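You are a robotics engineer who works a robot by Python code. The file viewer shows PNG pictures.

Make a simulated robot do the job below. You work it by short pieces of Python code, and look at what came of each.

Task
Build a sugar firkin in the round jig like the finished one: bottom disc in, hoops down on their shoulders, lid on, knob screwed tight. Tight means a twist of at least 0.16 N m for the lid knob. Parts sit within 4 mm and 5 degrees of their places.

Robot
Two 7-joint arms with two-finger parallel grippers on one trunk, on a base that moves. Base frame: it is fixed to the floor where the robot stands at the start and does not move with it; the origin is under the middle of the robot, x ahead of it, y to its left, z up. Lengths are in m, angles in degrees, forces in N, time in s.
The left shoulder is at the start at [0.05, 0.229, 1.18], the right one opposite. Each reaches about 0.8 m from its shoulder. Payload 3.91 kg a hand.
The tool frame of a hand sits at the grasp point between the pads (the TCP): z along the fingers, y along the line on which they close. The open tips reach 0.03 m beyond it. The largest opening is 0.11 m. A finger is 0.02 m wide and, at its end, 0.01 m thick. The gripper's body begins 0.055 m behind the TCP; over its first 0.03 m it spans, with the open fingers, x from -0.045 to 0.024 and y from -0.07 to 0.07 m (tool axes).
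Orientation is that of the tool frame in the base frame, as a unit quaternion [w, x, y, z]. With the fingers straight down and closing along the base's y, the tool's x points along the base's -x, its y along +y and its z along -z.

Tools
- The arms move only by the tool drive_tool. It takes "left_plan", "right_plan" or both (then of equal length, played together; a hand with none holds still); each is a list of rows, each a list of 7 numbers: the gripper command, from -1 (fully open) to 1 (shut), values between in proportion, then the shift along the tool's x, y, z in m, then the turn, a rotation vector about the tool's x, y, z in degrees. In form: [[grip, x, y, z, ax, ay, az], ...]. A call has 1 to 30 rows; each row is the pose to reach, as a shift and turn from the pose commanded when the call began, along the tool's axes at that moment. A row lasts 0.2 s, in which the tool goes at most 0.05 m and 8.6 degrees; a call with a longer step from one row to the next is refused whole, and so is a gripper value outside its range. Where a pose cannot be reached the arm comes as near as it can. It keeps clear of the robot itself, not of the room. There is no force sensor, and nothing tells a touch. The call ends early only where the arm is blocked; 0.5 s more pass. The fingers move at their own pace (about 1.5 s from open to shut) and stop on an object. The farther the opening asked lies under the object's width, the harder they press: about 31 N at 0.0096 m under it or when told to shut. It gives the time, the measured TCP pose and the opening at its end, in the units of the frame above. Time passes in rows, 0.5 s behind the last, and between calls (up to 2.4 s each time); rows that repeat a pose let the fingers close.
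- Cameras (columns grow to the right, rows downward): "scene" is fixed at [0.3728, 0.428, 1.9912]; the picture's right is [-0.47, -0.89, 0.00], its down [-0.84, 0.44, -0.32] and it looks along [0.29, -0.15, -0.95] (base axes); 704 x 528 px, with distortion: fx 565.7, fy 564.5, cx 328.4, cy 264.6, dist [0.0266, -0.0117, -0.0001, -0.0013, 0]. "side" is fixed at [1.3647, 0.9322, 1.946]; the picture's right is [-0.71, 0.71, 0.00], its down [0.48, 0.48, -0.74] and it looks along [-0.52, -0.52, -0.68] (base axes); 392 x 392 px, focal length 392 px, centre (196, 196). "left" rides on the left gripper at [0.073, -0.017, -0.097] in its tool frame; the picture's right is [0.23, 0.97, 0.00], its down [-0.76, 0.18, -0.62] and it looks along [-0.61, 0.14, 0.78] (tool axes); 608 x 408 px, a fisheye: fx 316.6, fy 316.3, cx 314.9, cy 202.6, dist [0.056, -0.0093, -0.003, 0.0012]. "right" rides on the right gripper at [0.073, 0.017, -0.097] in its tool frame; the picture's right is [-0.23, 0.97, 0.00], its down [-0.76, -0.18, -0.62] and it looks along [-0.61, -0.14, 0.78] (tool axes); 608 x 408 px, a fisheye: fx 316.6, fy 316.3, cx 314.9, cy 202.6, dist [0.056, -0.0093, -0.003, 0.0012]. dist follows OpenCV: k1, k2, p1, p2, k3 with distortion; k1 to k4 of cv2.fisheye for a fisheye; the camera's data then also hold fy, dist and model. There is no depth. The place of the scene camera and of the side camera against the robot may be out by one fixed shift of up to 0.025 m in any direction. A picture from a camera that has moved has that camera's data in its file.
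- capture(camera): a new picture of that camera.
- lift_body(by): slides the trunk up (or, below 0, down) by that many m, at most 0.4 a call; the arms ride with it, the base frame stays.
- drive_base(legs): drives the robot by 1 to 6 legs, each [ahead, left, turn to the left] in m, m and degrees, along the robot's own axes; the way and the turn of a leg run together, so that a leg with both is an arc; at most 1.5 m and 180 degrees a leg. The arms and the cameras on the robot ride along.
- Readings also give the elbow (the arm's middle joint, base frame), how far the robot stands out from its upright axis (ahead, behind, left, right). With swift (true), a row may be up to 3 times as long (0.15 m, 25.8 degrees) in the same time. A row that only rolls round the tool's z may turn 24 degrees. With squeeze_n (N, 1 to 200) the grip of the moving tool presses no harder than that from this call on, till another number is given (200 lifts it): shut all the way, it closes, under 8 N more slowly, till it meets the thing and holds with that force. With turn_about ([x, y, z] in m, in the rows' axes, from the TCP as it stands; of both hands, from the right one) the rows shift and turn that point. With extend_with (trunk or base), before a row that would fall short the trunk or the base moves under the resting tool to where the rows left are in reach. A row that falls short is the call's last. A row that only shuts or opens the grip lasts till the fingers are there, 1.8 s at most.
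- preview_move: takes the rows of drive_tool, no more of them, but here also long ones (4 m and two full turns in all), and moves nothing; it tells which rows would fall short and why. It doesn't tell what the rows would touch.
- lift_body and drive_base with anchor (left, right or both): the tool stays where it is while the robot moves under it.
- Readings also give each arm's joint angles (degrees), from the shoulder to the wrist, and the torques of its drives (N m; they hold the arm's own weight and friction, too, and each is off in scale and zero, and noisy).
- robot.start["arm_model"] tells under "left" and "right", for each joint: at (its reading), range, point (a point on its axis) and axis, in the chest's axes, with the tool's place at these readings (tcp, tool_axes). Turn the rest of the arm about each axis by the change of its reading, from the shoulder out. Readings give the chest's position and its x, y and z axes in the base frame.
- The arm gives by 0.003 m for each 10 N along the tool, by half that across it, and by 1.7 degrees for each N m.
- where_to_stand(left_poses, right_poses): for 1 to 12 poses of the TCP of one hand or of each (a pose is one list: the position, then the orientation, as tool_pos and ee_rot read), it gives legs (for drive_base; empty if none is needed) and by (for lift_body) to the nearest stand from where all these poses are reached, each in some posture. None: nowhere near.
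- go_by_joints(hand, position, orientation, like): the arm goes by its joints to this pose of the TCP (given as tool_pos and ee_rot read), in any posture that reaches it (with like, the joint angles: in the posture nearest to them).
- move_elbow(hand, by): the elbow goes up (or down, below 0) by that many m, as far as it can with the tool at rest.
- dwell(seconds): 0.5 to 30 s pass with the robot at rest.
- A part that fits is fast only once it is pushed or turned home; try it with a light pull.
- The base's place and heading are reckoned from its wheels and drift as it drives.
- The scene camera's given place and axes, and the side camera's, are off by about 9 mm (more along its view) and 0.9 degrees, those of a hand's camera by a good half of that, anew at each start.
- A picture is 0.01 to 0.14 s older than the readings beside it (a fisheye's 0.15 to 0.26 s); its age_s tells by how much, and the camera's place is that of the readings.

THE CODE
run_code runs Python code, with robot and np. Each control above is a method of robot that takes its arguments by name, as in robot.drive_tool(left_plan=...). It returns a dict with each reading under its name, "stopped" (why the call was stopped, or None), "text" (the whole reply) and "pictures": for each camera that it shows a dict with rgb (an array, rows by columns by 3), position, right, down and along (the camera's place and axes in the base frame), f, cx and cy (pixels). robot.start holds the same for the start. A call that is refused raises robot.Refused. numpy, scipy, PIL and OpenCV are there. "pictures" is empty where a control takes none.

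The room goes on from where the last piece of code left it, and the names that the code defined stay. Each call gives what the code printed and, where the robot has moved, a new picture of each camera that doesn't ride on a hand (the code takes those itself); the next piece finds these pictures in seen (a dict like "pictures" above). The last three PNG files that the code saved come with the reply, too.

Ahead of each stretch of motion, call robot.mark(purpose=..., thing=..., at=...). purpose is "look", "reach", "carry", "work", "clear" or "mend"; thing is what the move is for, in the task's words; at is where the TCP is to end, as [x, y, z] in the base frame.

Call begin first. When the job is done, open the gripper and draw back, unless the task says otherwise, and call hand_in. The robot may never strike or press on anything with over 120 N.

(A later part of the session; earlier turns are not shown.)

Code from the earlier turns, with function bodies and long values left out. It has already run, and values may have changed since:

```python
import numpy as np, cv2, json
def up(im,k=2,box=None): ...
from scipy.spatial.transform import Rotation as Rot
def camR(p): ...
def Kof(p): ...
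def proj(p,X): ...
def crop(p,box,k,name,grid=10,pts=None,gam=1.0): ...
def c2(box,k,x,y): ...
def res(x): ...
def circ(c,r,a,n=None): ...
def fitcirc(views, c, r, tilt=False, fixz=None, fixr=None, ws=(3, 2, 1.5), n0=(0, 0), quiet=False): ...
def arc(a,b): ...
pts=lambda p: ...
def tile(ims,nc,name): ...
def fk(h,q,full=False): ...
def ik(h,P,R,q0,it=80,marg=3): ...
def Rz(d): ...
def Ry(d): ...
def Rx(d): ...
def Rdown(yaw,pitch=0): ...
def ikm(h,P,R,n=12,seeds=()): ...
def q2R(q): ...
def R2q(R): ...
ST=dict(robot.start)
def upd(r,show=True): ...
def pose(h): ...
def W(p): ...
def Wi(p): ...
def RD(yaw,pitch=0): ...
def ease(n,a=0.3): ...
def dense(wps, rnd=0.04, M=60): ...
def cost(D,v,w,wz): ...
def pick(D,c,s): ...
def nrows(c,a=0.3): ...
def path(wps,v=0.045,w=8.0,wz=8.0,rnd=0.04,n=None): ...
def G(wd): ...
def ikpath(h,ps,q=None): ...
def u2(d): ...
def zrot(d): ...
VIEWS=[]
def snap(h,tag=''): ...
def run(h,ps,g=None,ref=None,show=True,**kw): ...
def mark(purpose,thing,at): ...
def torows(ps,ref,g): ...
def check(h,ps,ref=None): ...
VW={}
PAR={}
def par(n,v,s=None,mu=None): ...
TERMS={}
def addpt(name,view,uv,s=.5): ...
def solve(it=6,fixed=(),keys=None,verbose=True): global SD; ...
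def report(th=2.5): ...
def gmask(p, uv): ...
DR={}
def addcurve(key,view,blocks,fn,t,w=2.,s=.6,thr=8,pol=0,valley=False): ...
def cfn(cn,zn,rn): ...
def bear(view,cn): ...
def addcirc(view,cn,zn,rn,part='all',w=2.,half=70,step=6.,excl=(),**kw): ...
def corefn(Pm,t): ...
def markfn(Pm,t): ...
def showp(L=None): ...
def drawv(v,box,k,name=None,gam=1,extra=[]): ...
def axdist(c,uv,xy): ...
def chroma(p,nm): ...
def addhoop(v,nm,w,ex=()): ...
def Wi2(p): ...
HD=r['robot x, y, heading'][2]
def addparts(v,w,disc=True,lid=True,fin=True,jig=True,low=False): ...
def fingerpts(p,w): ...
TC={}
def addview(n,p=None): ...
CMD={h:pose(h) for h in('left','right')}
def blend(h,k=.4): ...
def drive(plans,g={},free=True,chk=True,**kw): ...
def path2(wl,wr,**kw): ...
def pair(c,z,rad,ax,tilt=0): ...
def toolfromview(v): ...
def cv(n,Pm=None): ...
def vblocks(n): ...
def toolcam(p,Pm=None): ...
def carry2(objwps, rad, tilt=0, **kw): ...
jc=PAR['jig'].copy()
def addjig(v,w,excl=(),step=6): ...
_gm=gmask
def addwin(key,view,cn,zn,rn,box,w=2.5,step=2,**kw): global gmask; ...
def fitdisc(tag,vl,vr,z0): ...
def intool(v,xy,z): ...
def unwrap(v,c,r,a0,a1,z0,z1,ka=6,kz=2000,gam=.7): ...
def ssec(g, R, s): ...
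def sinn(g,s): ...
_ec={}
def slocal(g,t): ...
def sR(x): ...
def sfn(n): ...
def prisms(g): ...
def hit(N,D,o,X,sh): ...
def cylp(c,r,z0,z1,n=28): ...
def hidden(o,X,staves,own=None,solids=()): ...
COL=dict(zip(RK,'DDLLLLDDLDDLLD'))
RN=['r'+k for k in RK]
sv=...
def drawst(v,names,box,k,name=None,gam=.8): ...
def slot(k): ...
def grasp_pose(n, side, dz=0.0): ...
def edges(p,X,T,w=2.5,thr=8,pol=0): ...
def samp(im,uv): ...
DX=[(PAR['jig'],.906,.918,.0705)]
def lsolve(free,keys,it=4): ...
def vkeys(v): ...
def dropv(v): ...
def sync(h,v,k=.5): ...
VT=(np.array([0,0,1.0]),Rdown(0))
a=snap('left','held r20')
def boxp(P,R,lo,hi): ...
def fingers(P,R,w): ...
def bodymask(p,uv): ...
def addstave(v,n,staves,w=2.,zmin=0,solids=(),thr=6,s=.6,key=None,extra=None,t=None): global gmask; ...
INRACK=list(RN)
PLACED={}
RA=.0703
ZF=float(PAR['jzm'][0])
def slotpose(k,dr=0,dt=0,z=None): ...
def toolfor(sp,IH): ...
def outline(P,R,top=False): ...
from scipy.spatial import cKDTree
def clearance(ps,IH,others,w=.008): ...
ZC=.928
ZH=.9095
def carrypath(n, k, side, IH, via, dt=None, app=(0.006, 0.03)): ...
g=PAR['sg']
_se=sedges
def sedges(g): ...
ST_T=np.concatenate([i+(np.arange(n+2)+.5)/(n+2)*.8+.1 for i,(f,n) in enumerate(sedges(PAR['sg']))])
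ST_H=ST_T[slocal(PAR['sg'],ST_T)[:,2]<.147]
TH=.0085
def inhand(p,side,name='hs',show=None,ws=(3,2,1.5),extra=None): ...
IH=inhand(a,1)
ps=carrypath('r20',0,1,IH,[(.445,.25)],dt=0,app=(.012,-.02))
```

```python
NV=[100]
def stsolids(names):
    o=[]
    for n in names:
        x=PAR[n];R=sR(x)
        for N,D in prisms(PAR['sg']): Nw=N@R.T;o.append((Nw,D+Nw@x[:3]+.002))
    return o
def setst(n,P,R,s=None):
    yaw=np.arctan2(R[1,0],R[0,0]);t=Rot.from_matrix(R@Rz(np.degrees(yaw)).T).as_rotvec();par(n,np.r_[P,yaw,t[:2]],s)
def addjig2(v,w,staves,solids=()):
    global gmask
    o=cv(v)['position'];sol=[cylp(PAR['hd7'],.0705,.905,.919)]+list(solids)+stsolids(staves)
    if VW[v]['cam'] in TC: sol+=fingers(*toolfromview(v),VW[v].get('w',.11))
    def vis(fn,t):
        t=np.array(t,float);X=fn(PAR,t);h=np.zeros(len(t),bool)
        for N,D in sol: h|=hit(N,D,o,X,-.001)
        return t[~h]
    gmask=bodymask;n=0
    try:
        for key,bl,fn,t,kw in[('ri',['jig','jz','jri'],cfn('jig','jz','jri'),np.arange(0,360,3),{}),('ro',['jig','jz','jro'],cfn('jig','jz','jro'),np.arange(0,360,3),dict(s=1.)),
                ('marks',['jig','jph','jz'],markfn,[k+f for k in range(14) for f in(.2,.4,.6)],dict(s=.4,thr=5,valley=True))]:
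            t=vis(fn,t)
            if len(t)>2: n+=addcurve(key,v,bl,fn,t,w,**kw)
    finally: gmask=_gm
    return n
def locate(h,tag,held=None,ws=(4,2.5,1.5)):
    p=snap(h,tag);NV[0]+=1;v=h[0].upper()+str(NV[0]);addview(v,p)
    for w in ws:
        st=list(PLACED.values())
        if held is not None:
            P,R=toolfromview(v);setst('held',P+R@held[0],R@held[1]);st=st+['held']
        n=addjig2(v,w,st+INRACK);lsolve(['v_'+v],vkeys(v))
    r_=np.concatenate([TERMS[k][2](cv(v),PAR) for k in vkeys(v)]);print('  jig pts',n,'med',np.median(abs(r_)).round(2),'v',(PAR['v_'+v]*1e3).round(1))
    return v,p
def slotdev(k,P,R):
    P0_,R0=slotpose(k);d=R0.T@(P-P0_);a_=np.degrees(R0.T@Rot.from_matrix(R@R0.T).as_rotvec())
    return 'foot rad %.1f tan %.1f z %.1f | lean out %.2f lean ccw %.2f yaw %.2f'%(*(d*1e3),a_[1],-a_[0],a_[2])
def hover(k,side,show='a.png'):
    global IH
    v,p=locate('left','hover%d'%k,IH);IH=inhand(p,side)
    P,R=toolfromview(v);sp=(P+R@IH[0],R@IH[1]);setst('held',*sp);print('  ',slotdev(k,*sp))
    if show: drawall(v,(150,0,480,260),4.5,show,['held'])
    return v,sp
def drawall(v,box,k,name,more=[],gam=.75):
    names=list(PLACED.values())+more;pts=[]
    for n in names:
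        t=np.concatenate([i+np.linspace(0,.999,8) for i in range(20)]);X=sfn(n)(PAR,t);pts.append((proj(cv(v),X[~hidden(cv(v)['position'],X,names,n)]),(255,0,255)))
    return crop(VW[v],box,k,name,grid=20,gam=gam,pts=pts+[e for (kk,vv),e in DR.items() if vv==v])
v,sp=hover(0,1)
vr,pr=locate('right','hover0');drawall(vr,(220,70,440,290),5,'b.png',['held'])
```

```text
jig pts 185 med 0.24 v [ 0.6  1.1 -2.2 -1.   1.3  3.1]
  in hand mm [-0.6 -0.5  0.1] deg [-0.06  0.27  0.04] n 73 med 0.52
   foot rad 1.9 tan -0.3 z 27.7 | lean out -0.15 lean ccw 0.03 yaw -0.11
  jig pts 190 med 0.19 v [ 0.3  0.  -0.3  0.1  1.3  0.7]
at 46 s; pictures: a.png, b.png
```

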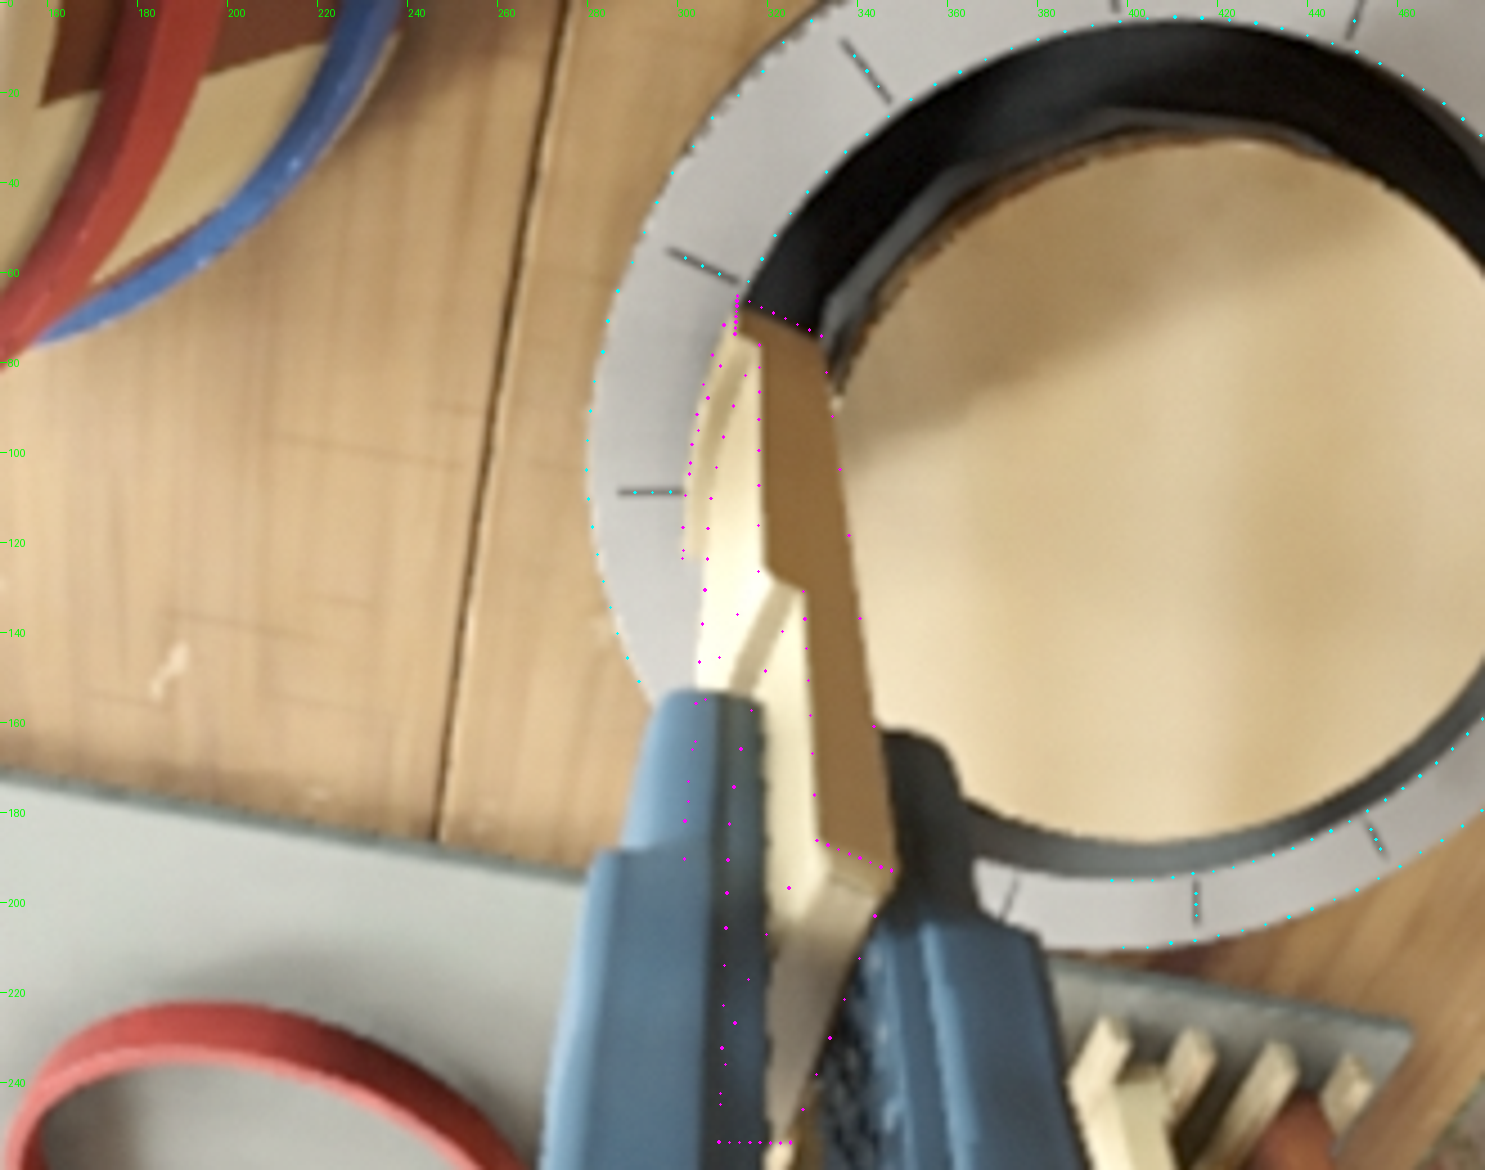

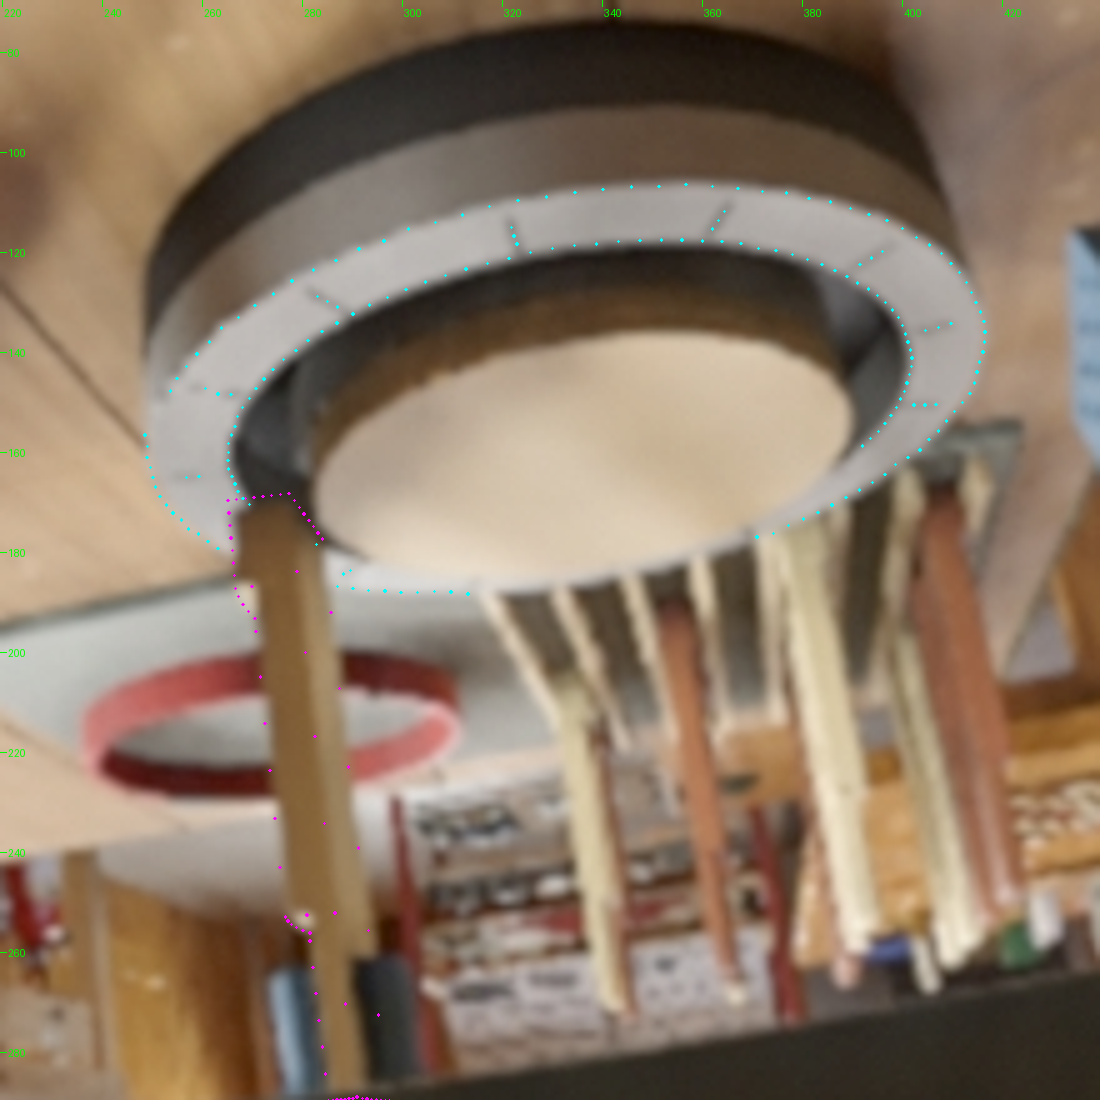

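```python
sav={k:PAR[k].copy() for k in PAR};savT=dict(TERMS)
for GAM in(1.,1.5,2.2):
    out=[]
    for vv in('L4','R6','R2','L2','R1','L1','left0','scene0'):
        for k in sav: PAR[k]=sav[k].copy()
        for w in(2,1.5):
            addjig(vv,w,excl=[(jc,.962,.978,.074)] if vv in('L4','R6') else (),step=3)
            lsolve(['jri','jap'],[('c',('jig','jz','jri'),vv),('c','core',vv)],3)
        out.append('%s %.2f'%(vv,(PAR['jri'][0]-PAR['jap'][0])*1e3))
    print(GAM,out)
for k in sav: PAR[k]=sav[k].copy()
TERMS.clear();TERMS.update(savT)
```

```text
1.0 ['L4 18.47', 'R6 18.17', 'R2 17.09', 'L2 17.76', 'R1 17.11', 'L1 17.71', 'left0 16.81', 'scene0 17.44']
1.5 ['L4 18.77', 'R6 18.57', 'R2 18.01', 'L2 18.41', 'R1 18.09', 'L1 18.34', 'left0 17.86', 'scene0 18.36']
2.2 ['L4 19.05', 'R6 18.93', 'R2 18.94', 'L2 18.96', 'R1 18.93', 'L1 18.92', 'left0 18.80', 'scene0 19.09']
at 46 s; pictures: none, as the robot has not moved
```

```python
GAM=2.2
vh=v
for k in list(TERMS):
    if k[0]=='c': del TERMS[k]
DR.clear()
setst('held0',*sp,s=[.01,.01,.01,.02,.02,.02])
def rebuild(w):
    for vv in('scene0','side0','left0','right0','L1','R1','R2','L2'): addjig(vv,w)
    for vv in('L4','R6'): addjig(vv,w,excl=[(jc,.962,.978,.074)],step=4)
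    for vv in('L13','R14','L12','R13','L11','R12'):
        addjig(vv,w,excl=DX,step=4);TERMS.pop(('c','core',vv),None)
    for vv in('L13','R14','L12','R13',vh,vr): addcirc(vv,'hd7','hd7z','dr','far',w,half=100,step=4,thr=4)
    for vv in(vh,vr): addjig2(vv,w,['held0']+INRACK);addstave(vv,'held0',['held0'],w,t=ST_H)
    for vv in('L13','R14','L11','R12','R2'): addcirc(vv,'jig','jzm','jro','near',w+1,half=50,step=4,thr=4)
    for vv in('scene0','side0','left0','right0','R1','R2','R3','R4','L2'):
        addcirc(vv,'disc','dz','dr','far' if vv not in('R3','R4') else 'all',w);addcirc(vv,'disc','dzb','dr','near',w,half=55)
    for vv in('L3','R5'):
        addcirc(vv,'disc','dz','dr','near',w,half=80,step=3,thr=4);addcirc(vv,'disc','dzb','dr','near',w,half=60,step=3,thr=4)
    for vv in('scene0','side0','R1','R3','R4','L2','L3','R5','R14'):
        addcirc(vv,'lid','lz','lr','far' if vv not in('R3','R4','L3','R5') else 'all',w);addcirc(vv,'lid','lzb','lr','near',w,half=55)
    for vv in('scene0','side0','L1','L2'): addcirc(vv,'fin','fz','lr','far',w)
    addcirc('R13','fin','fz','lr','near',w,half=90,step=4,thr=3)
    ex=[(PAR['disc'],.904,.918,.073)]
    addcirc('L3','blue','bluez','blueri','near',w,excl=ex,half=130,thr=5);addcirc('L3','blue','bluezb','bluero','near',w,excl=ex,half=45);addcirc('L3','blue','bluez','bluero','all',w,excl=ex,thr=5)
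    for vv in('R3','R4'): addcirc(vv,'blue','bluezb','bluero','near',w,half=70,thr=4,excl=[(PAR['knob'],.87,.9,.02)])
    for vv in('R2','R14'): addcirc(vv,'blue','bluez','bluero','far',w,excl=ex if vv=='R2' else ());addcirc(vv,'blue','bluezb','blueri','far',w,excl=ex if vv=='R2' else (),half=50,thr=4)
    for vv,L in sv.items():
        for n in L: addstave(vv,n,RN,w if vv[0] in'LR' else min(w,1.5),zmin=.882 if vv!='R14' else .91,s=.8 if vv[0] in'LR' else 1.2,t=ST_T[::2])
par('jz',PAR['jz'],[.002],[.9055])
for w in(2.5,1.5): rebuild(w);solve(3)
showp(['sg','zb','zm','jz','jzm','jro','jri','jap','jig','jph','hd7','hd7z','dr','fing','cam_left','cam_right','k_left','k_right','blue','bluez','bluezb','bluero','blueri','lid','lz','lzb','lr'])
for n in PAR:
    if n[:2]=='v_' and n in SD: print(n,(PAR[n]*1e3).round(1))
print(slotdev(0,PAR['held0'][:3],sR(PAR['held0'])))
```

```text
iters 3 n 5620 med 0.25 rms 0.66
iters 3 n 5584 med 0.23 rms 0.49
sg [0.0702 0.0786 0.0836 0.0878 0.0003 0.0224 0.1063 0.1495] [0.0002 0.0002 0.0002 0.0002 0.0001 0.0004 0.0004 0.0004]
zb [0.8689] [0.0007]
zm [0.8665] [0.0007]
jz [0.9047] [0.0006]
jzm [0.8851] [0.0006]
jro [0.1078] [0.0001]
jri [0.0883] [0.0001]
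jap [0.0693] [0.0001]
jig [0.7111 0.1607] [0.0002 0.0002]
jph [0.0104] [0.0009]
hd7 [0.7103 0.1603] [0.0003 0.0003]
hd7z [0.9165] [0.0006]
dr [0.0686] [0.0001]
fing [0.0095 0.0558 0.0284] [0.0002 0.0003 0.0008]
cam_left [-0.0037 -0.0067 -0.0002  0.0016 -0.0071 -0.0029] [0.0002 0.0005 0.0006 0.0015 0.0016 0.0009]
cam_right [ 0.0012 -0.0014  0.0041 -0.0084  0.004   0.0058] [0.0003 0.0005 0.0006 0.0015 0.0016 0.0007]
k_left [0.0003 0.0009 0.    ] [0.0009 0.0017 0.0015]
k_right [ 0.0015 -0.0012 -0.0017] [0.001  0.0017 0.0015]
blue [ 0.7609 -0.1205] [0.0003 0.0003]
bluez [0.8887] [0.0006]
bluezb [0.8681] [0.0006]
bluero [0.0887] [0.0002]
blueri [0.0837] [0.0002]
lid [ 0.9791 -0.1208] [0.0004 0.0004]
lz [0.9002] [0.0006]
lzb [0.8898] [0.0006]
lr [0.0822] [0.0001]
v_left0 [ 0.2 -0.1  0.2  0.1  0.1  0.5]
v_right0 [-0.2  0.1 -0.1 -0.3 -0.5 -0.8]
v_L1 [ 0.7  0.2 -0.6  0.3 -1.9  1. ]
v_R1 [-0.2 -0.2  0.1  0.2 -0.5  0.8]
v_R2 [ 0.4 -0.1  0.2  0.  -0.8 -0.4]
v_R3 [-0.8 -1.2  0.3 -1.6  1.9 -0.6]
v_L2 [-0.8 -0.2  0.6 -0.6 -0.6 -0.9]
v_R4 [ 0.2 -0.5  1.2  0.7  0.1 -1.3]
v_L3 [-0.3  1.3 -1.9 -0.9 -0.3 -0.2]
v_R5 [ 0.6  0.4 -1.  -2.5 -2.3  2.8]
v_L4 [ 0.  -0.5  1.4 -0.5 -0.3  0.1]
v_R6 [-0.3  0.5  0.1 -0.7  0.1  0.5]
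v_L11 [-0.3 -1.2  0.9  0.6 -0.3  0.8]
v_R12 [-1.2 -0.8  0.9  0.3 -0.4 -0.6]
v_L12 [-0.4 -0.4  0.2  0.1  0.2 -1.1]
v_R13 [ 0.2  0.6 -0.8  0.1  0.7 -0.1]
v_L13 [ 0.6 -0.   0.3  1.5  2.5 -2.5]
v_R14 [-0.3  0.   0.5  2.4 -0.  -1.2]
v_L101 [ 0.4  0.9 -2.  -0.8  0.5  2.4]
v_R102 [ 0.   0.  -0.1  1.2  0.7  1. ]
foot rad 1.5 tan 0.7 z 28.8 | lean out -0.09 lean ccw -0.59 yaw -0.48
at 46 s; pictures: none, as the robot has not moved
```

```python
RA=.0702;ZF=float(PAR['jzm'][0])
def addview(n,p=None):
    p=dict(p,epoch=None)
    if p['cam'] in TC:
        p['position']=(p['position']+p['tcp']+p['R']@TC[p['cam']]['position'])/2;par('v_'+n,np.zeros(6),[.0012]*3+[.002]*3)
    VW[n]=p
def insert(k,sp,IH,dt0=0.,press=.0005,dr=0.,dt1=0.):
    # sp: measured stave pose now. Move the hand by what the stave lacks.
    Pa,Ra=toolfor(sp,IH);Pc,Rc_=CMD['left']
    def cmd(s):
        P,R=toolfor(s,IH);return Pc+(P-Pa),R@Ra.T@Rc_
    zr=PAR['jz'][0]
    wps=[CMD['left'],cmd(slotpose(k,dr,dt0,min(sp[0][2],zr+.004))),cmd(slotpose(k,dr,dt0,ZF+.010)),cmd(slotpose(k,dr,dt1,ZF+.003)),cmd(slotpose(k,dr,dt1,ZF-press))]
    z0=wps[1][0][2]
    return path(wps,v=lambda p:.003 if p[2]>z0-.005 else .006,rnd=.001)
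v,sp=hover(0,1,None)
sp=(sp[0]+.0004*u2(slot(0)+90)*1,sp[1])
ps=insert(0,sp,IH);mark('carry','light stave',ps[-1][0]);tq0=ST['left_joint torques']
r=drive({'left':ps},free=False);print(np.array(ST['left_joint torques'])-tq0)
```

```text
jig pts 183 med 0.22 v [ 0.4  0.9 -2.1 -0.7  0.2  2.6]
  in hand mm [ 0.4 -0.  -0. ] deg [-0.1   0.22 -0.23] n 79 med 0.47
   foot rad 1.7 tan 0.4 z 28.2 | lean out -0.27 lean ccw -0.23 yaw -0.14
t 48.2 left n9 stop None dP [0.7 0.6 4.3] dR [ 0.19 -0.14  0.23] w 0.008 q [108, 24, -123, 84, 110, -66, 142] chest 1.2532
[-4.03 -1.2  -1.45  0.66  0.    0.2   0.03]
at 48 s; pictures: scene, side
```

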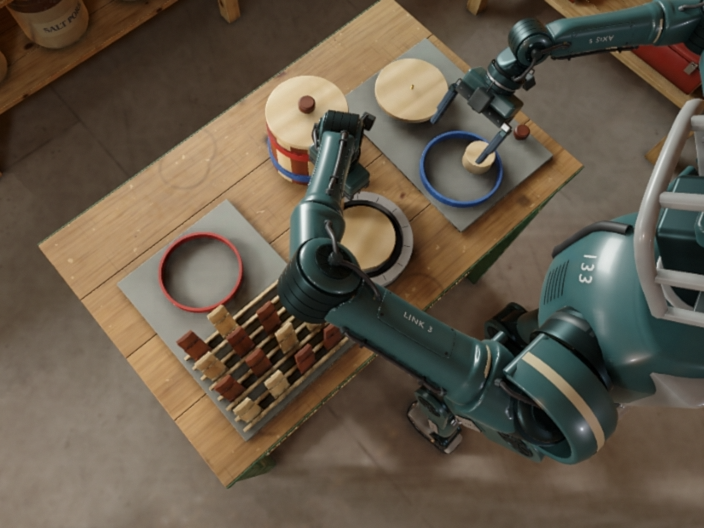

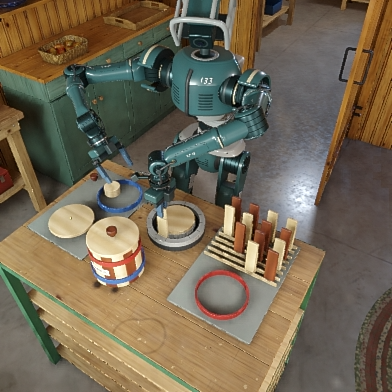

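```python
def down(k,side,show='a.png'):
    global IH
    v,p=locate('left','down%d'%k,IH)
    P,R=toolfromview(v);sp=(P+R@IH[0],R@IH[1]);setst('held',*sp);print('  by old grip:',slotdev(k,*sp))
    IH2=inhand(p,side,extra=lambda X:X[:,2]>VT[0][2]-.123);print('  by new grip:',slotdev(k,P+R@IH2[0],R@IH2[1]))
    if show: drawall(v,(150,0,480,260),4.5,show,['held'])
    return v,sp
v,sp=down(0,1)
vr,pr=locate('right','down0');drawall(vr,(220,70,440,290),5,'b.png',['held'])
```

```text
jig pts 182 med 0.23 v [ 0.6 -0.8  1.4  0.7  0.4  2.1]
  by old grip: foot rad 0.8 tan 0.4 z -0.3 | lean out -0.10 lean ccw 0.00 yaw 0.28
  in hand mm [0.1 0.1 0.1] deg [ 0.06  0.26 -0.09] n 55 med 0.39
  by new grip: foot rad 0.6 tan 0.2 z -0.2 | lean out -0.07 lean ccw 0.14 yaw 0.44
  jig pts 187 med 0.17 v [-0.1  0.2 -0.2  0.8  0.5  0.4]
at 48 s; pictures: a.png, b.png
```

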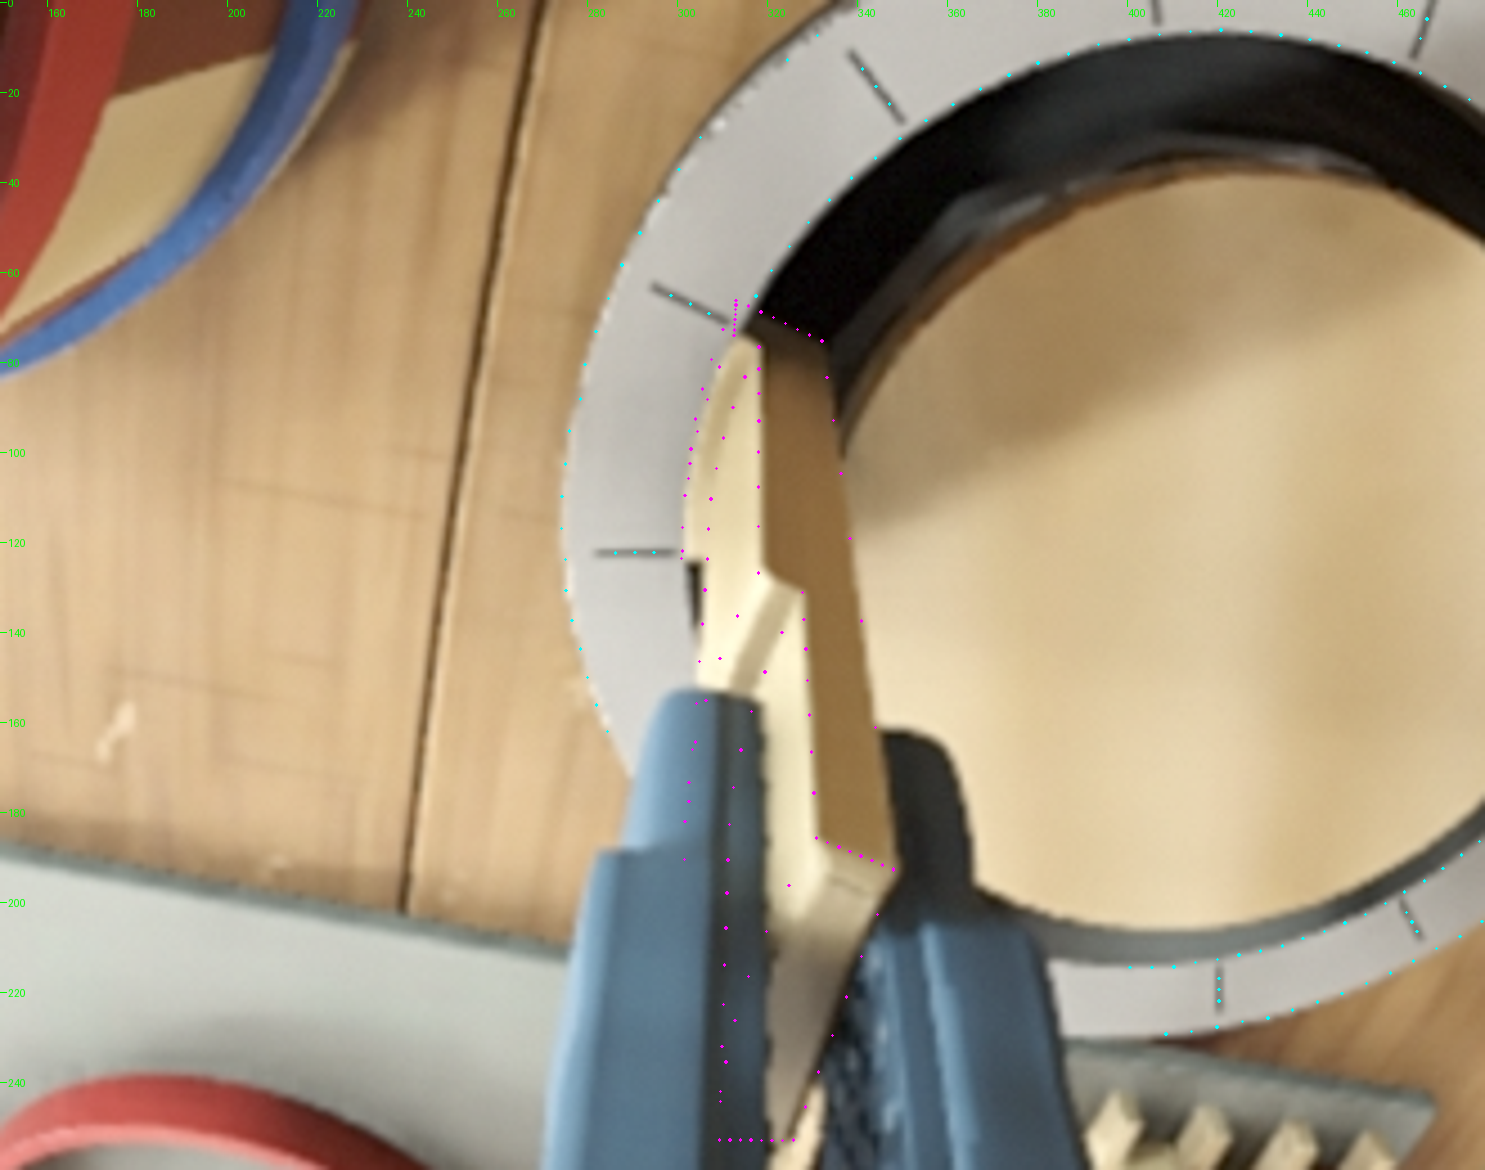

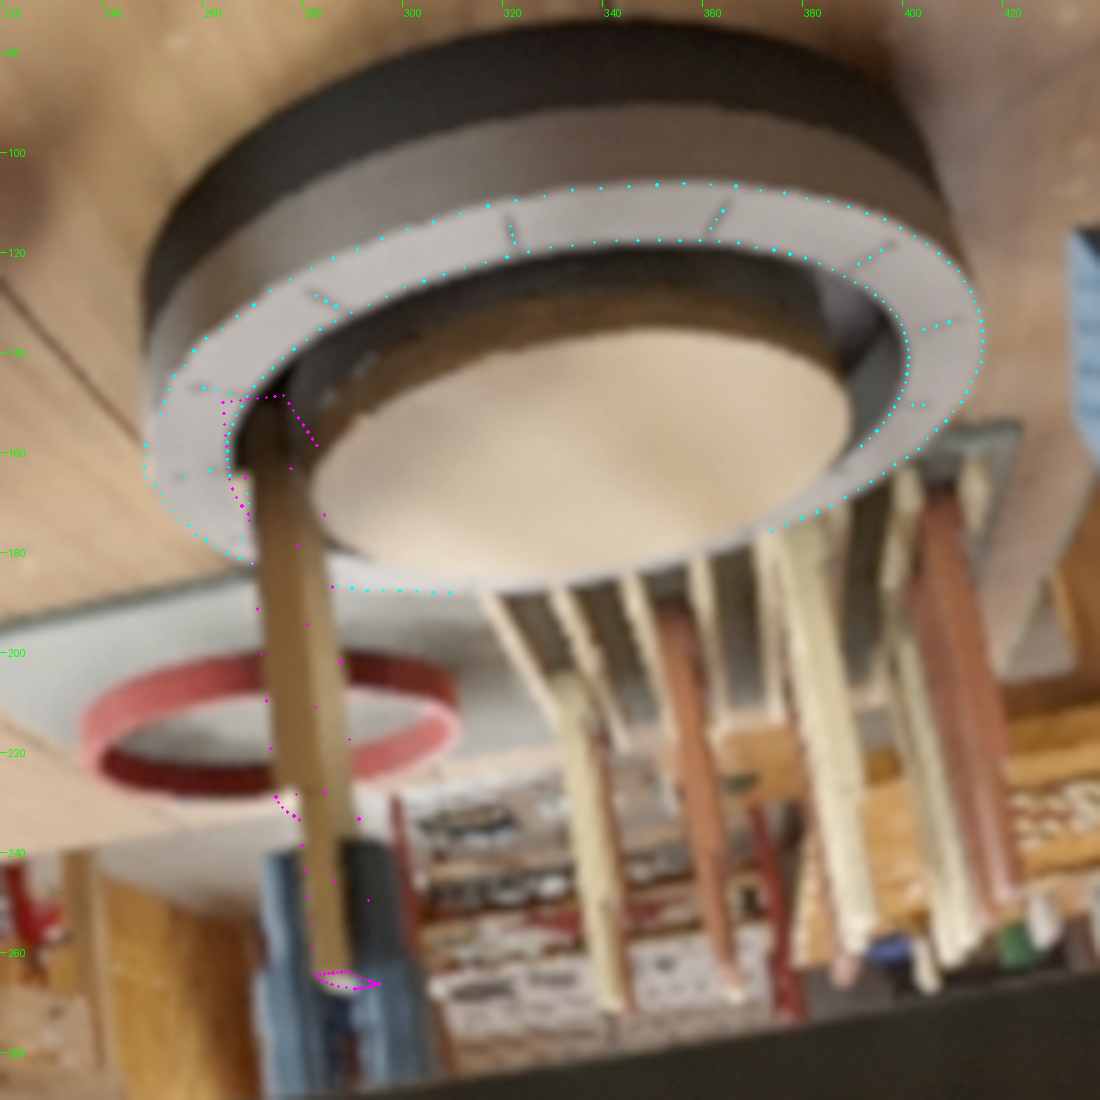

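```python
r=robot.capture(camera='left');print(r.keys())
def tcpcam(p):
    t=TC[p['cam']];R=camR(p).T@camR(t);U,_,V_=np.linalg.svd(R);R=U@V_;return p['position']-R@t['position'],R
for p in VIEWS:
    P,R=tcpcam(p);print(p['cam'][0],p['tag'],((P-p['tcp'])*1e3).round(1),np.degrees(Rot.from_matrix(R@p['R'].T).as_rotvec()).round(2))
print('cmd',CMD['left'][0],'cam',tcpcam(VIEWS[-2])[0],'fit',toolfromview(v)[0],'hover fit',toolfromview(vh)[0],'hover cam',tcpcam([p for p in VIEWS if p['tag']=='hover0'][0])[0])
```

```text
dict_keys(['stopped', 'text', 'taken', 'pictures'])
l stand [-0.3  0.1  1.2] [ 0.04 -0.04  0.  ]
r stand [-0.1 -1.9  1.6] [ 0.05  0.14 -0.05]
r over disc [ 0.5  0.3 -0.7] [ 0.07 -0.05  0.04]
r low disc [-0.6  0.   0.1] [ 0.03  0.03 -0.04]
l to disc [ 1.8 -0.7 -1. ] [ 0.03  0.05 -0.  ]
r low disc 2 [ 0.2  0.8 -0.6] [ 0.15 -0.04  0.04]
l disc pre [0.  0.3 0.6] [0.03 0.05 0.08]
r disc pre [-0.4 -0.4  0.8] [ 0.02 -0.24 -0.07]
l disc held [ 0.5 -1.3  1. ] [-0.06 -0.01  0.  ]
r disc held [-1.6  0.1 -0.3] [ 0.08  0.07 -0.12]
l disc over jig [-0.2 -1.7  0.3] [ 0.03  0.02 -0.08]
r disc over jig [-0.5 -0.8 -0.5] [0.06 0.   0.13]
l disc low [-1.  -0.9 -1.6] [-0.17 -0.09  0.1 ]
r disc low [ 0.4 -1.3 -0.7] [ 0.08 -0.11  0.12]
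l disc down [-0.1  0.8 -1.7] [-0.05  0.09  0.17]
r disc down [-1.2 -1.8 -0.8] [ 0.18 -0.09 -0.02]
l disc down [-0.6  0.4 -0.8] [-0.07  0.15  0.06]
r disc down [ 2.5  0.7 -0.3] [0.18 0.07 0.  ]
l disc free [ 2.  -0.1 -0.2] [-0.08  0.05  0.23]
r disc free [ 1.7 -0.7  0.4] [-0.01 -0.1   0.08]
l disc nudged [ 0.4 -0.7 -1.4] [-0.1   0.14  0.26]
r disc nudged [ 1.6 -0.7  0.2] [-0.02 -0.1   0.05]
l disc settled [ 0.4 -0.7 -1.4] [-0.1   0.14  0.26]
l disc nudged [ 0.1  1.  -1.9] [-0.01  0.06  0.13]
r disc nudged [ 1.8 -0.7  0.3] [-0.02 -0.11  0.05]
l disc nudged [ 0.1  1.  -1.9] [-0.01  0.06  0.13]
r disc nudged [ 1.8 -0.7  0.3] [-0.02 -0.11  0.05]
l up [-2. -0. -1.] [-0.05  0.11  0.05]
r up [ 1.8 -0.3 -0.2] [ 0.08 -0.11  0.02]
l pre r20 [-0.8  0.9 -0.2] [0.03 0.11 0.03]
r park [-0.2  1.   0.7] [ 0.02 -0.06 -0.01]
l held r20 [1.1 0.6 1.2] [-0.2   0.17 -0.08]
l hover0 [-0.6  1.1 -0.3] [ 0.13 -0.02  0.19]
r hover0 [-0.2  1.1  0.7] [ 0.1  -0.07  0.03]
l hover0 [-0.6  1.1 -0.3] [ 0.13 -0.02  0.19]
l down0 [-1.   0.7  0.3] [ 0.12 -0.    0.11]
r down0 [-0.2  1.1  0.7] [ 0.13 -0.12  0.03]
cmd [0.7838 0.1778 1.0265] cam [0.7835 0.1791 1.0311] fit [0.7833 0.1787 1.0293] hover fit [0.7839 0.1783 1.0578] hover cam [0.7839 0.1794 1.0553]
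at 48 s; pictures: none, as the robot has not moved
```

```python
_bl=blend
def blend(h,k=.12): _bl(h,k)
sync('left',v,.8)
NAME={'D':'dark stave','L':'light stave'}
WO=.028
def rundrive(ps,gs,**kw):
    gs=list(np.broadcast_to(gs,(len(ps),)))
    return drive({'left':ps},{'left':gs},**kw)
def camdir(R): return np.degrees(np.arctan2(R[1,0],R[0,0]))
def yawturn(R0,R1):
    # turn that keeps the camera out of the sector that joint 7 forbids
    f=lambda R:(camdir(R)-HD+40)%360
    return f(R1)-f(R0)
def release(k,sp):
    n='p%d'%k;setst(n,*sp,s=[.001,.001,.0005,.01,.02,.01]);PLACED[k]=n
def fetch(n,side,last):
    P0_,R0=CMD['left'];Pg,Rg=grasp_pose(n,side);zt=max(P0_[2],Pg[2])+.052;dy=yawturn(R0,Rg)
    w1=(np.r_[P0_[:2],zt],R0);w2=(np.r_[Pg[:2],zt-.012],Rg,zrot(dy))
    ends=lambda p:.02 if p[2]<zt-.02 else .045
    mark('clear',last,w1[0])
    ps=path([CMD['left'],w1,w2,(Pg,Rg)],v=ends,w=8.3,wz=8.3,rnd=.012)
    if len(ps)<=28:
        print('  clr',min(clearance([CMD['left']]+ps,None,[x for x in INRACK+list(PLACED.values())],WO)))
        rundrive([CMD['left']],G(WO),chk=False,free=False)
        mark('reach',NAME[COL[n[1:]]],Pg);rundrive(ps+[ps[-1]],[G(WO)]*len(ps)+[1])
    else:
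        rundrive([CMD['left']],G(WO),chk=False,free=False)
        mark('reach',NAME[COL[n[1:]]],Pg)
        rundrive(path([CMD['left'],w1,w2],v=ends,w=8.3,wz=8.3,rnd=.012),G(WO))
        ps=path([CMD['left'],(Pg+[0,0,.02],Rg),(Pg,Rg)],v=.02,rnd=.01);rundrive(ps+[ps[-1]],[G(WO)]*len(ps)+[1])
    INRACK.remove(n)
release(0,sp)
fetch('r21',1,'light stave')
```

```text
view-cmd [-0.5  0.8  2.8] [ 0.23 -0.08  0.26]
t 49.2 left n1 stop None dP [ 0.4 -0.5 -1.9] dR [-0.36  0.21  0.02] w 0.0281 q [107, 24, -123, 84, 110, -66, 142] chest 1.2537
t 54.9 left n26 stop None dP [ 0.4 -0.1 -3.3] dR [-0.3  -0.2  -0.23] w 0.0281 q [112, 71, -117, 103, 96, -82, -59] chest 1.2559
t 56.8 left n5 stop None dP [ 1.1  1.  -3.5] dR [-0.32 -0.04 -0.14] w 0.0081 q [107, 69, -121, 102, 93, -74, -59] chest 1.2549
at 57 s; pictures: scene, side
```

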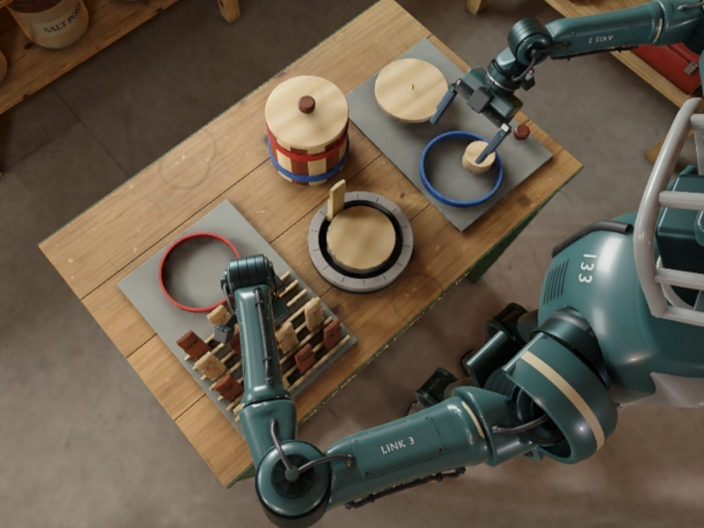

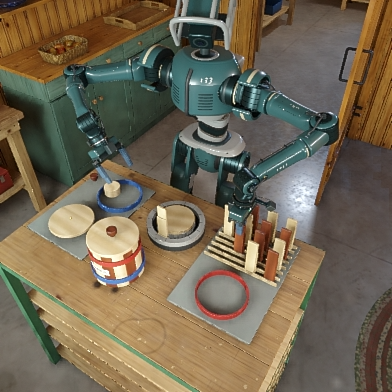

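```python
def refit(views,names,ws=(4,2.5,1.5),more=()):
    allst=list(PLACED.values())+list(more)
    for w in ws:
        for n in names:
            keys=[]
            for vv in views:
                addstave(vv,n,allst,w,zmin=.907,solids=[cylp(PAR['hd7'],.0695,.905,.917)],thr=5,t=ST_H);keys.append(('c',n,vv))
            lsolve([n],keys)
    for n in names: print('  ',n,slotdev(int(n[1:]),PAR[n][:3],sR(PAR[n])),sum(len(DR.get((n,vv),[])) for vv in views))
a=snap('left','held');print(ST['left_width']);IH=inhand(a,1)
vr,pr=locate('right','after0');refit([vr],['p0']);drawall(vr,(220,70,440,290),4,'b.png');up(a['rgb'],1.5).save('a.png')
```

```text
0.0081
  in hand mm [1.3 0.7 0.2] deg [-0.21  0.13  0.15] n 68 med 0.6
  jig pts 182 med 0.21 v [ 0.1 -0.  -0.   0.6  0.6  0.1]
   p0 foot rad 0.9 tan 0.1 z -0.6 | lean out -0.36 lean ccw -0.82 yaw 0.18 36
at 57 s; pictures: b.png, a.png
```

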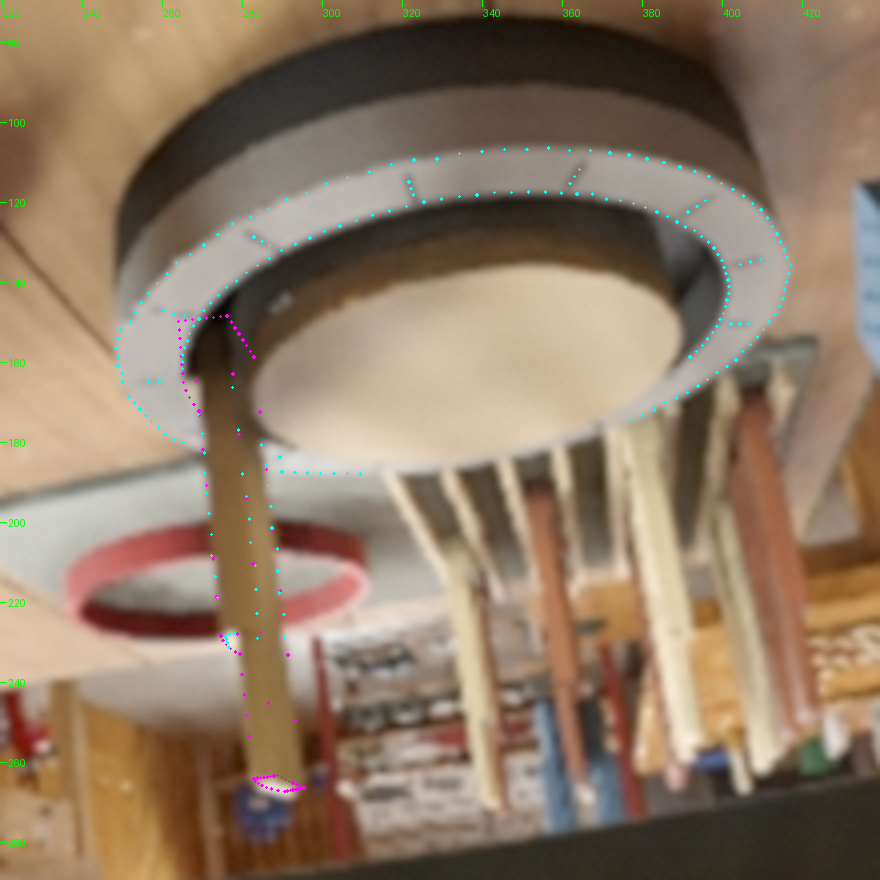

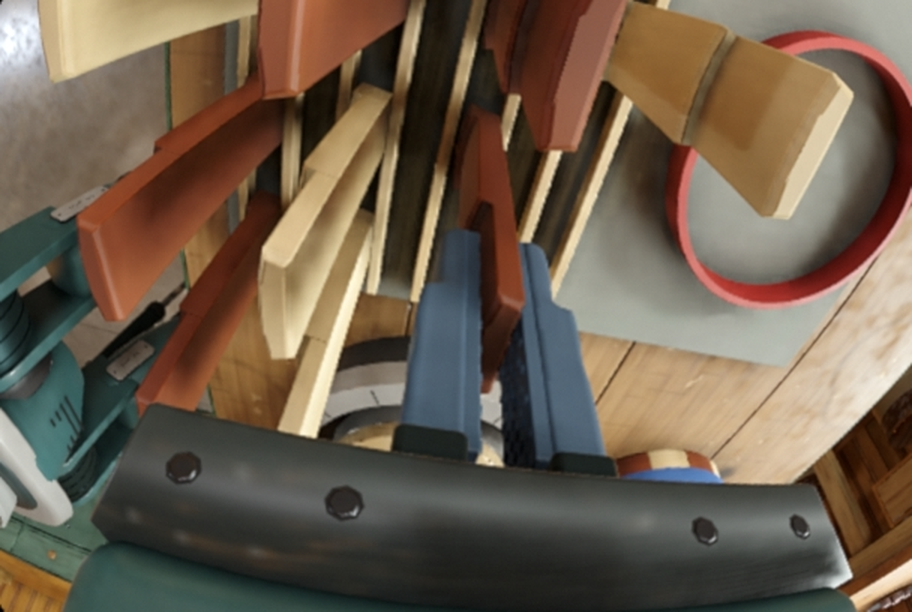

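```python
def inhand(p,side,name='hs',show=None,ws=(3,2,1.5),extra=None,dz=None,dx=0.):
    global IHZ
    if dz is not None: IHZ=dz
    q=dict(p);t=TC[p['cam']];q['position']=VT[0]+VT[1]@t['position']
    for k in('right','down','along'): q[k]=VT[1]@t[k]
    q['tcp'],q['R']=VT;q['epoch']=None;VW['H']=q;dropv('H')
    ph=-90*side;x0=np.r_[VT[0]-TH/2*u2(ph)-[0,0,PAR['sg'][7]-.005-IHZ],np.radians(ph),0,0]
    par(name,x0,[.0015,.0005,.0004,.003,.003,.003])
    for w in ws:
        n=addstave('H',name,[name],w,thr=6,t=ST_H,extra=extra);lsolve([name],vkeys('H'))
    x=PAR[name];r_=TERMS['c',name,'H'][2](cv('H'),PAR)
    print('  in hand mm',((x-x0)[:3]*1e3).round(1),'dz',round(IHZ*1e3,1),'deg',np.degrees((x-x0)[3:]).round(2),'n',n,'med',np.median(abs(r_)).round(2))
    if show: drawst('H',[name],(250,20,420,260),5,show)
    dropv('H')
    return VT[1].T@(x[:3]-VT[0]),VT[1].T@sR(x)
def gripped(n,side,show=None):
    p=snap('left','held '+n);NV[0]+=1;v='L%d'%NV[0];addview(v,p)
    for w in(4,2.5,1.5):
        m=sum(addstave(v,x,INRACK+[n],w,zmin=.882,t=ST_H,s=1.) for x in INRACK)
        m2=addjig2(v,w,INRACK+[n]+list(PLACED.values()));lsolve(['v_'+v],vkeys(v))
    print('  width',ST['left_width'],'pts',m,m2,'v',(PAR['v_'+v]*1e3).round(1),'sd',(SD['v_'+v]*1e3).round(1))
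    sync('left',v,.7);z=CMD['left'][0][2]
    return inhand(p,side,dz=PAR['zb'][0]+PAR['sg'][7]-.005-z,show=show)
IH=gripped('r21',1,'a.png')
def hold(ps,n=2): return ps+[ps[-1]]*n
ps=carrypath('r21',13,1,IH,[(.44,.27),(.455,.09)],app=(.004,.028))
print(len(ps),clearance([CMD['left']]+ps,IH,INRACK+list(PLACED.values())))
```

```text
width 0.0081 pts 281 6 v [ 0.4 -0.5  0.3 -0.2 -1.   1.3] sd [0.2 0.2 0.2 1.  1.  0.7]
  view-cmd [ 1.   0.8 -2.8] [-0.33  0.12 -0.23]
  in hand mm [ 0.7  0.7 -0.1] dz 2.4 deg [-0.19  0.26  0.05] n 67 med 0.65
25 [26, 26, 26, 26, 34, 34, 31, 30, 30, 37, 52, 67, 66, 54, 46, 42, 39, 37, 35, 33, 29, 23, 8, 3, 3]
at 57 s; pictures: a.png
```

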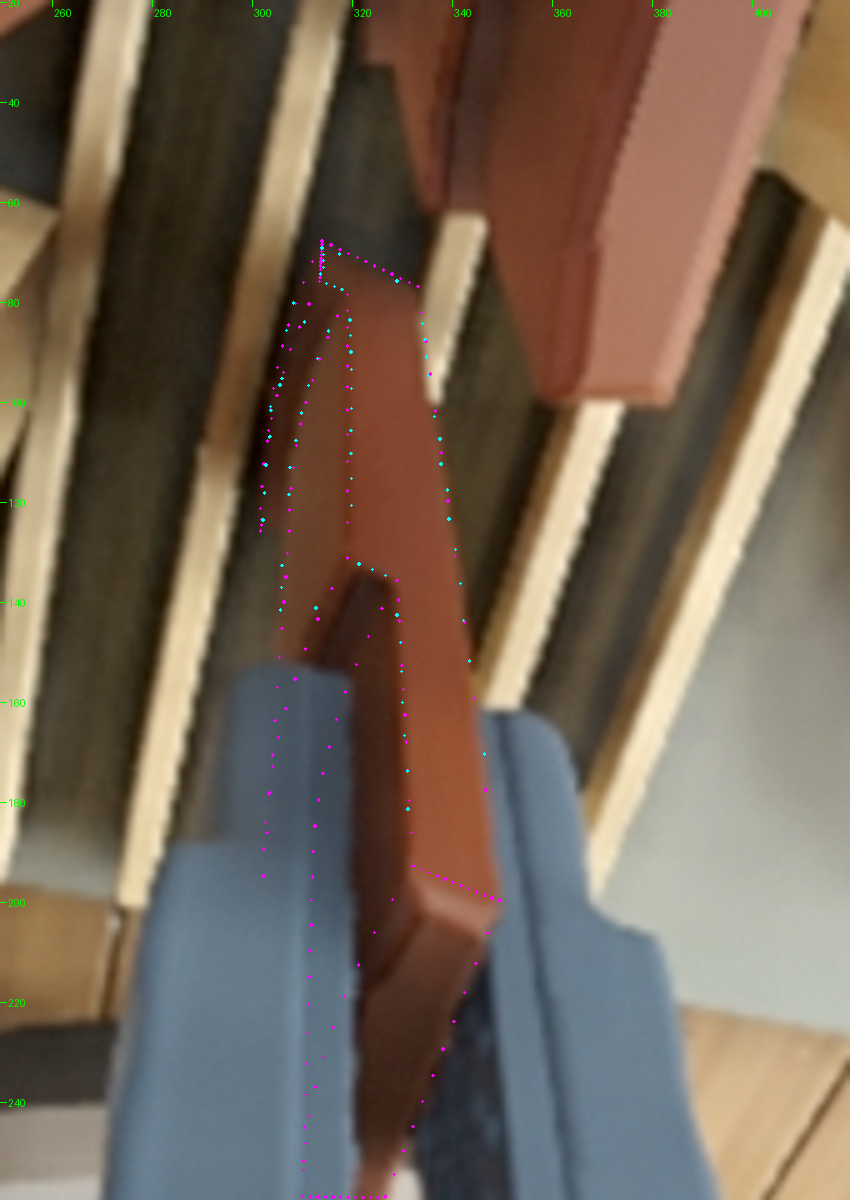

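```python
def carry(n,k,side,via,app=(.004,.028),dt=None,minclr=2):
    ps=carrypath(n,k,side,IH,via,dt=dt,app=app);c=clearance([CMD['left']]+ps,IH,INRACK+list(PLACED.values()));print('  clr',c)
    assert min(c)>=minclr and min(c[:-5])>=8
    mark('carry',NAME[COL[n[1:]]],toolfor(slotpose(k),IH)[0])
    ps=hold(ps)
    if len(ps)>30: rundrive(ps[:len(ps)-8],1,free=False);ps=ps[-8:]
    rundrive(ps,1)
def hover(k,side,show='a.png'):
    global IH
    v,p=locate('left','hover%d'%k,IH);IH=inhand(p,side)
    sync('left',v,.7)
    P,R=toolfromview(v);sp=(P+R@IH[0],R@IH[1]);setst('held',*sp);print('  held',slotdev(k,*sp))
    vr,pr=locate('right','hover%d'%k,ws=(2.5,1.5))
    nb=[PLACED[j] for j in((k+1)%14,(k-1)%14) if j in PLACED]
    refit([v,vr],nb,more=['held'])
    if show: tile([drawall(v,(200,0,430,240),3.7,None,['held']),drawall(vr,(220,60,450,300),3.7,None,['held'])],2,show)
    return v,sp
carry('r21',13,1,[(.44,.27),(.455,.09)])
v,sp=hover(13,1)
```

```text
clr [26, 26, 26, 26, 34, 34, 31, 30, 30, 37, 52, 67, 66, 54, 46, 42, 39, 37, 35, 33, 29, 23, 8, 3, 3]
t 62.3 left n27 stop None dP [ 0.1 -0.1 -1.6] dR [ 0.06  0.01 -0.11] w 0.0081 q [108, 20, -119, 84, 110, -70, 120] chest 1.2525
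  jig pts 184 med 0.21 v [ 0.1 -0.7  0.4 -0.4 -1.4  1.8]
  in hand mm [0.6 0.1 0.3] dz 2.4 deg [0.02 0.16 0.07] n 75 med 0.73
  view-cmd [ 0.9 -0.3 -1.7] [ 0.07 -0.02 -0.15]
  held foot rad 4.0 tan -2.1 z 22.9 | lean out -0.10 lean ccw -0.06 yaw 0.04
  jig pts 179 med 0.18 v [-0.1 -0.1  0.2  0.4  1.1 -0.1]
   p0 foot rad 1.0 tan 0.3 z -0.3 | lean out 0.25 lean ccw -0.08 yaw 0.26 6
at 62 s; pictures: scene, side, a.png
```

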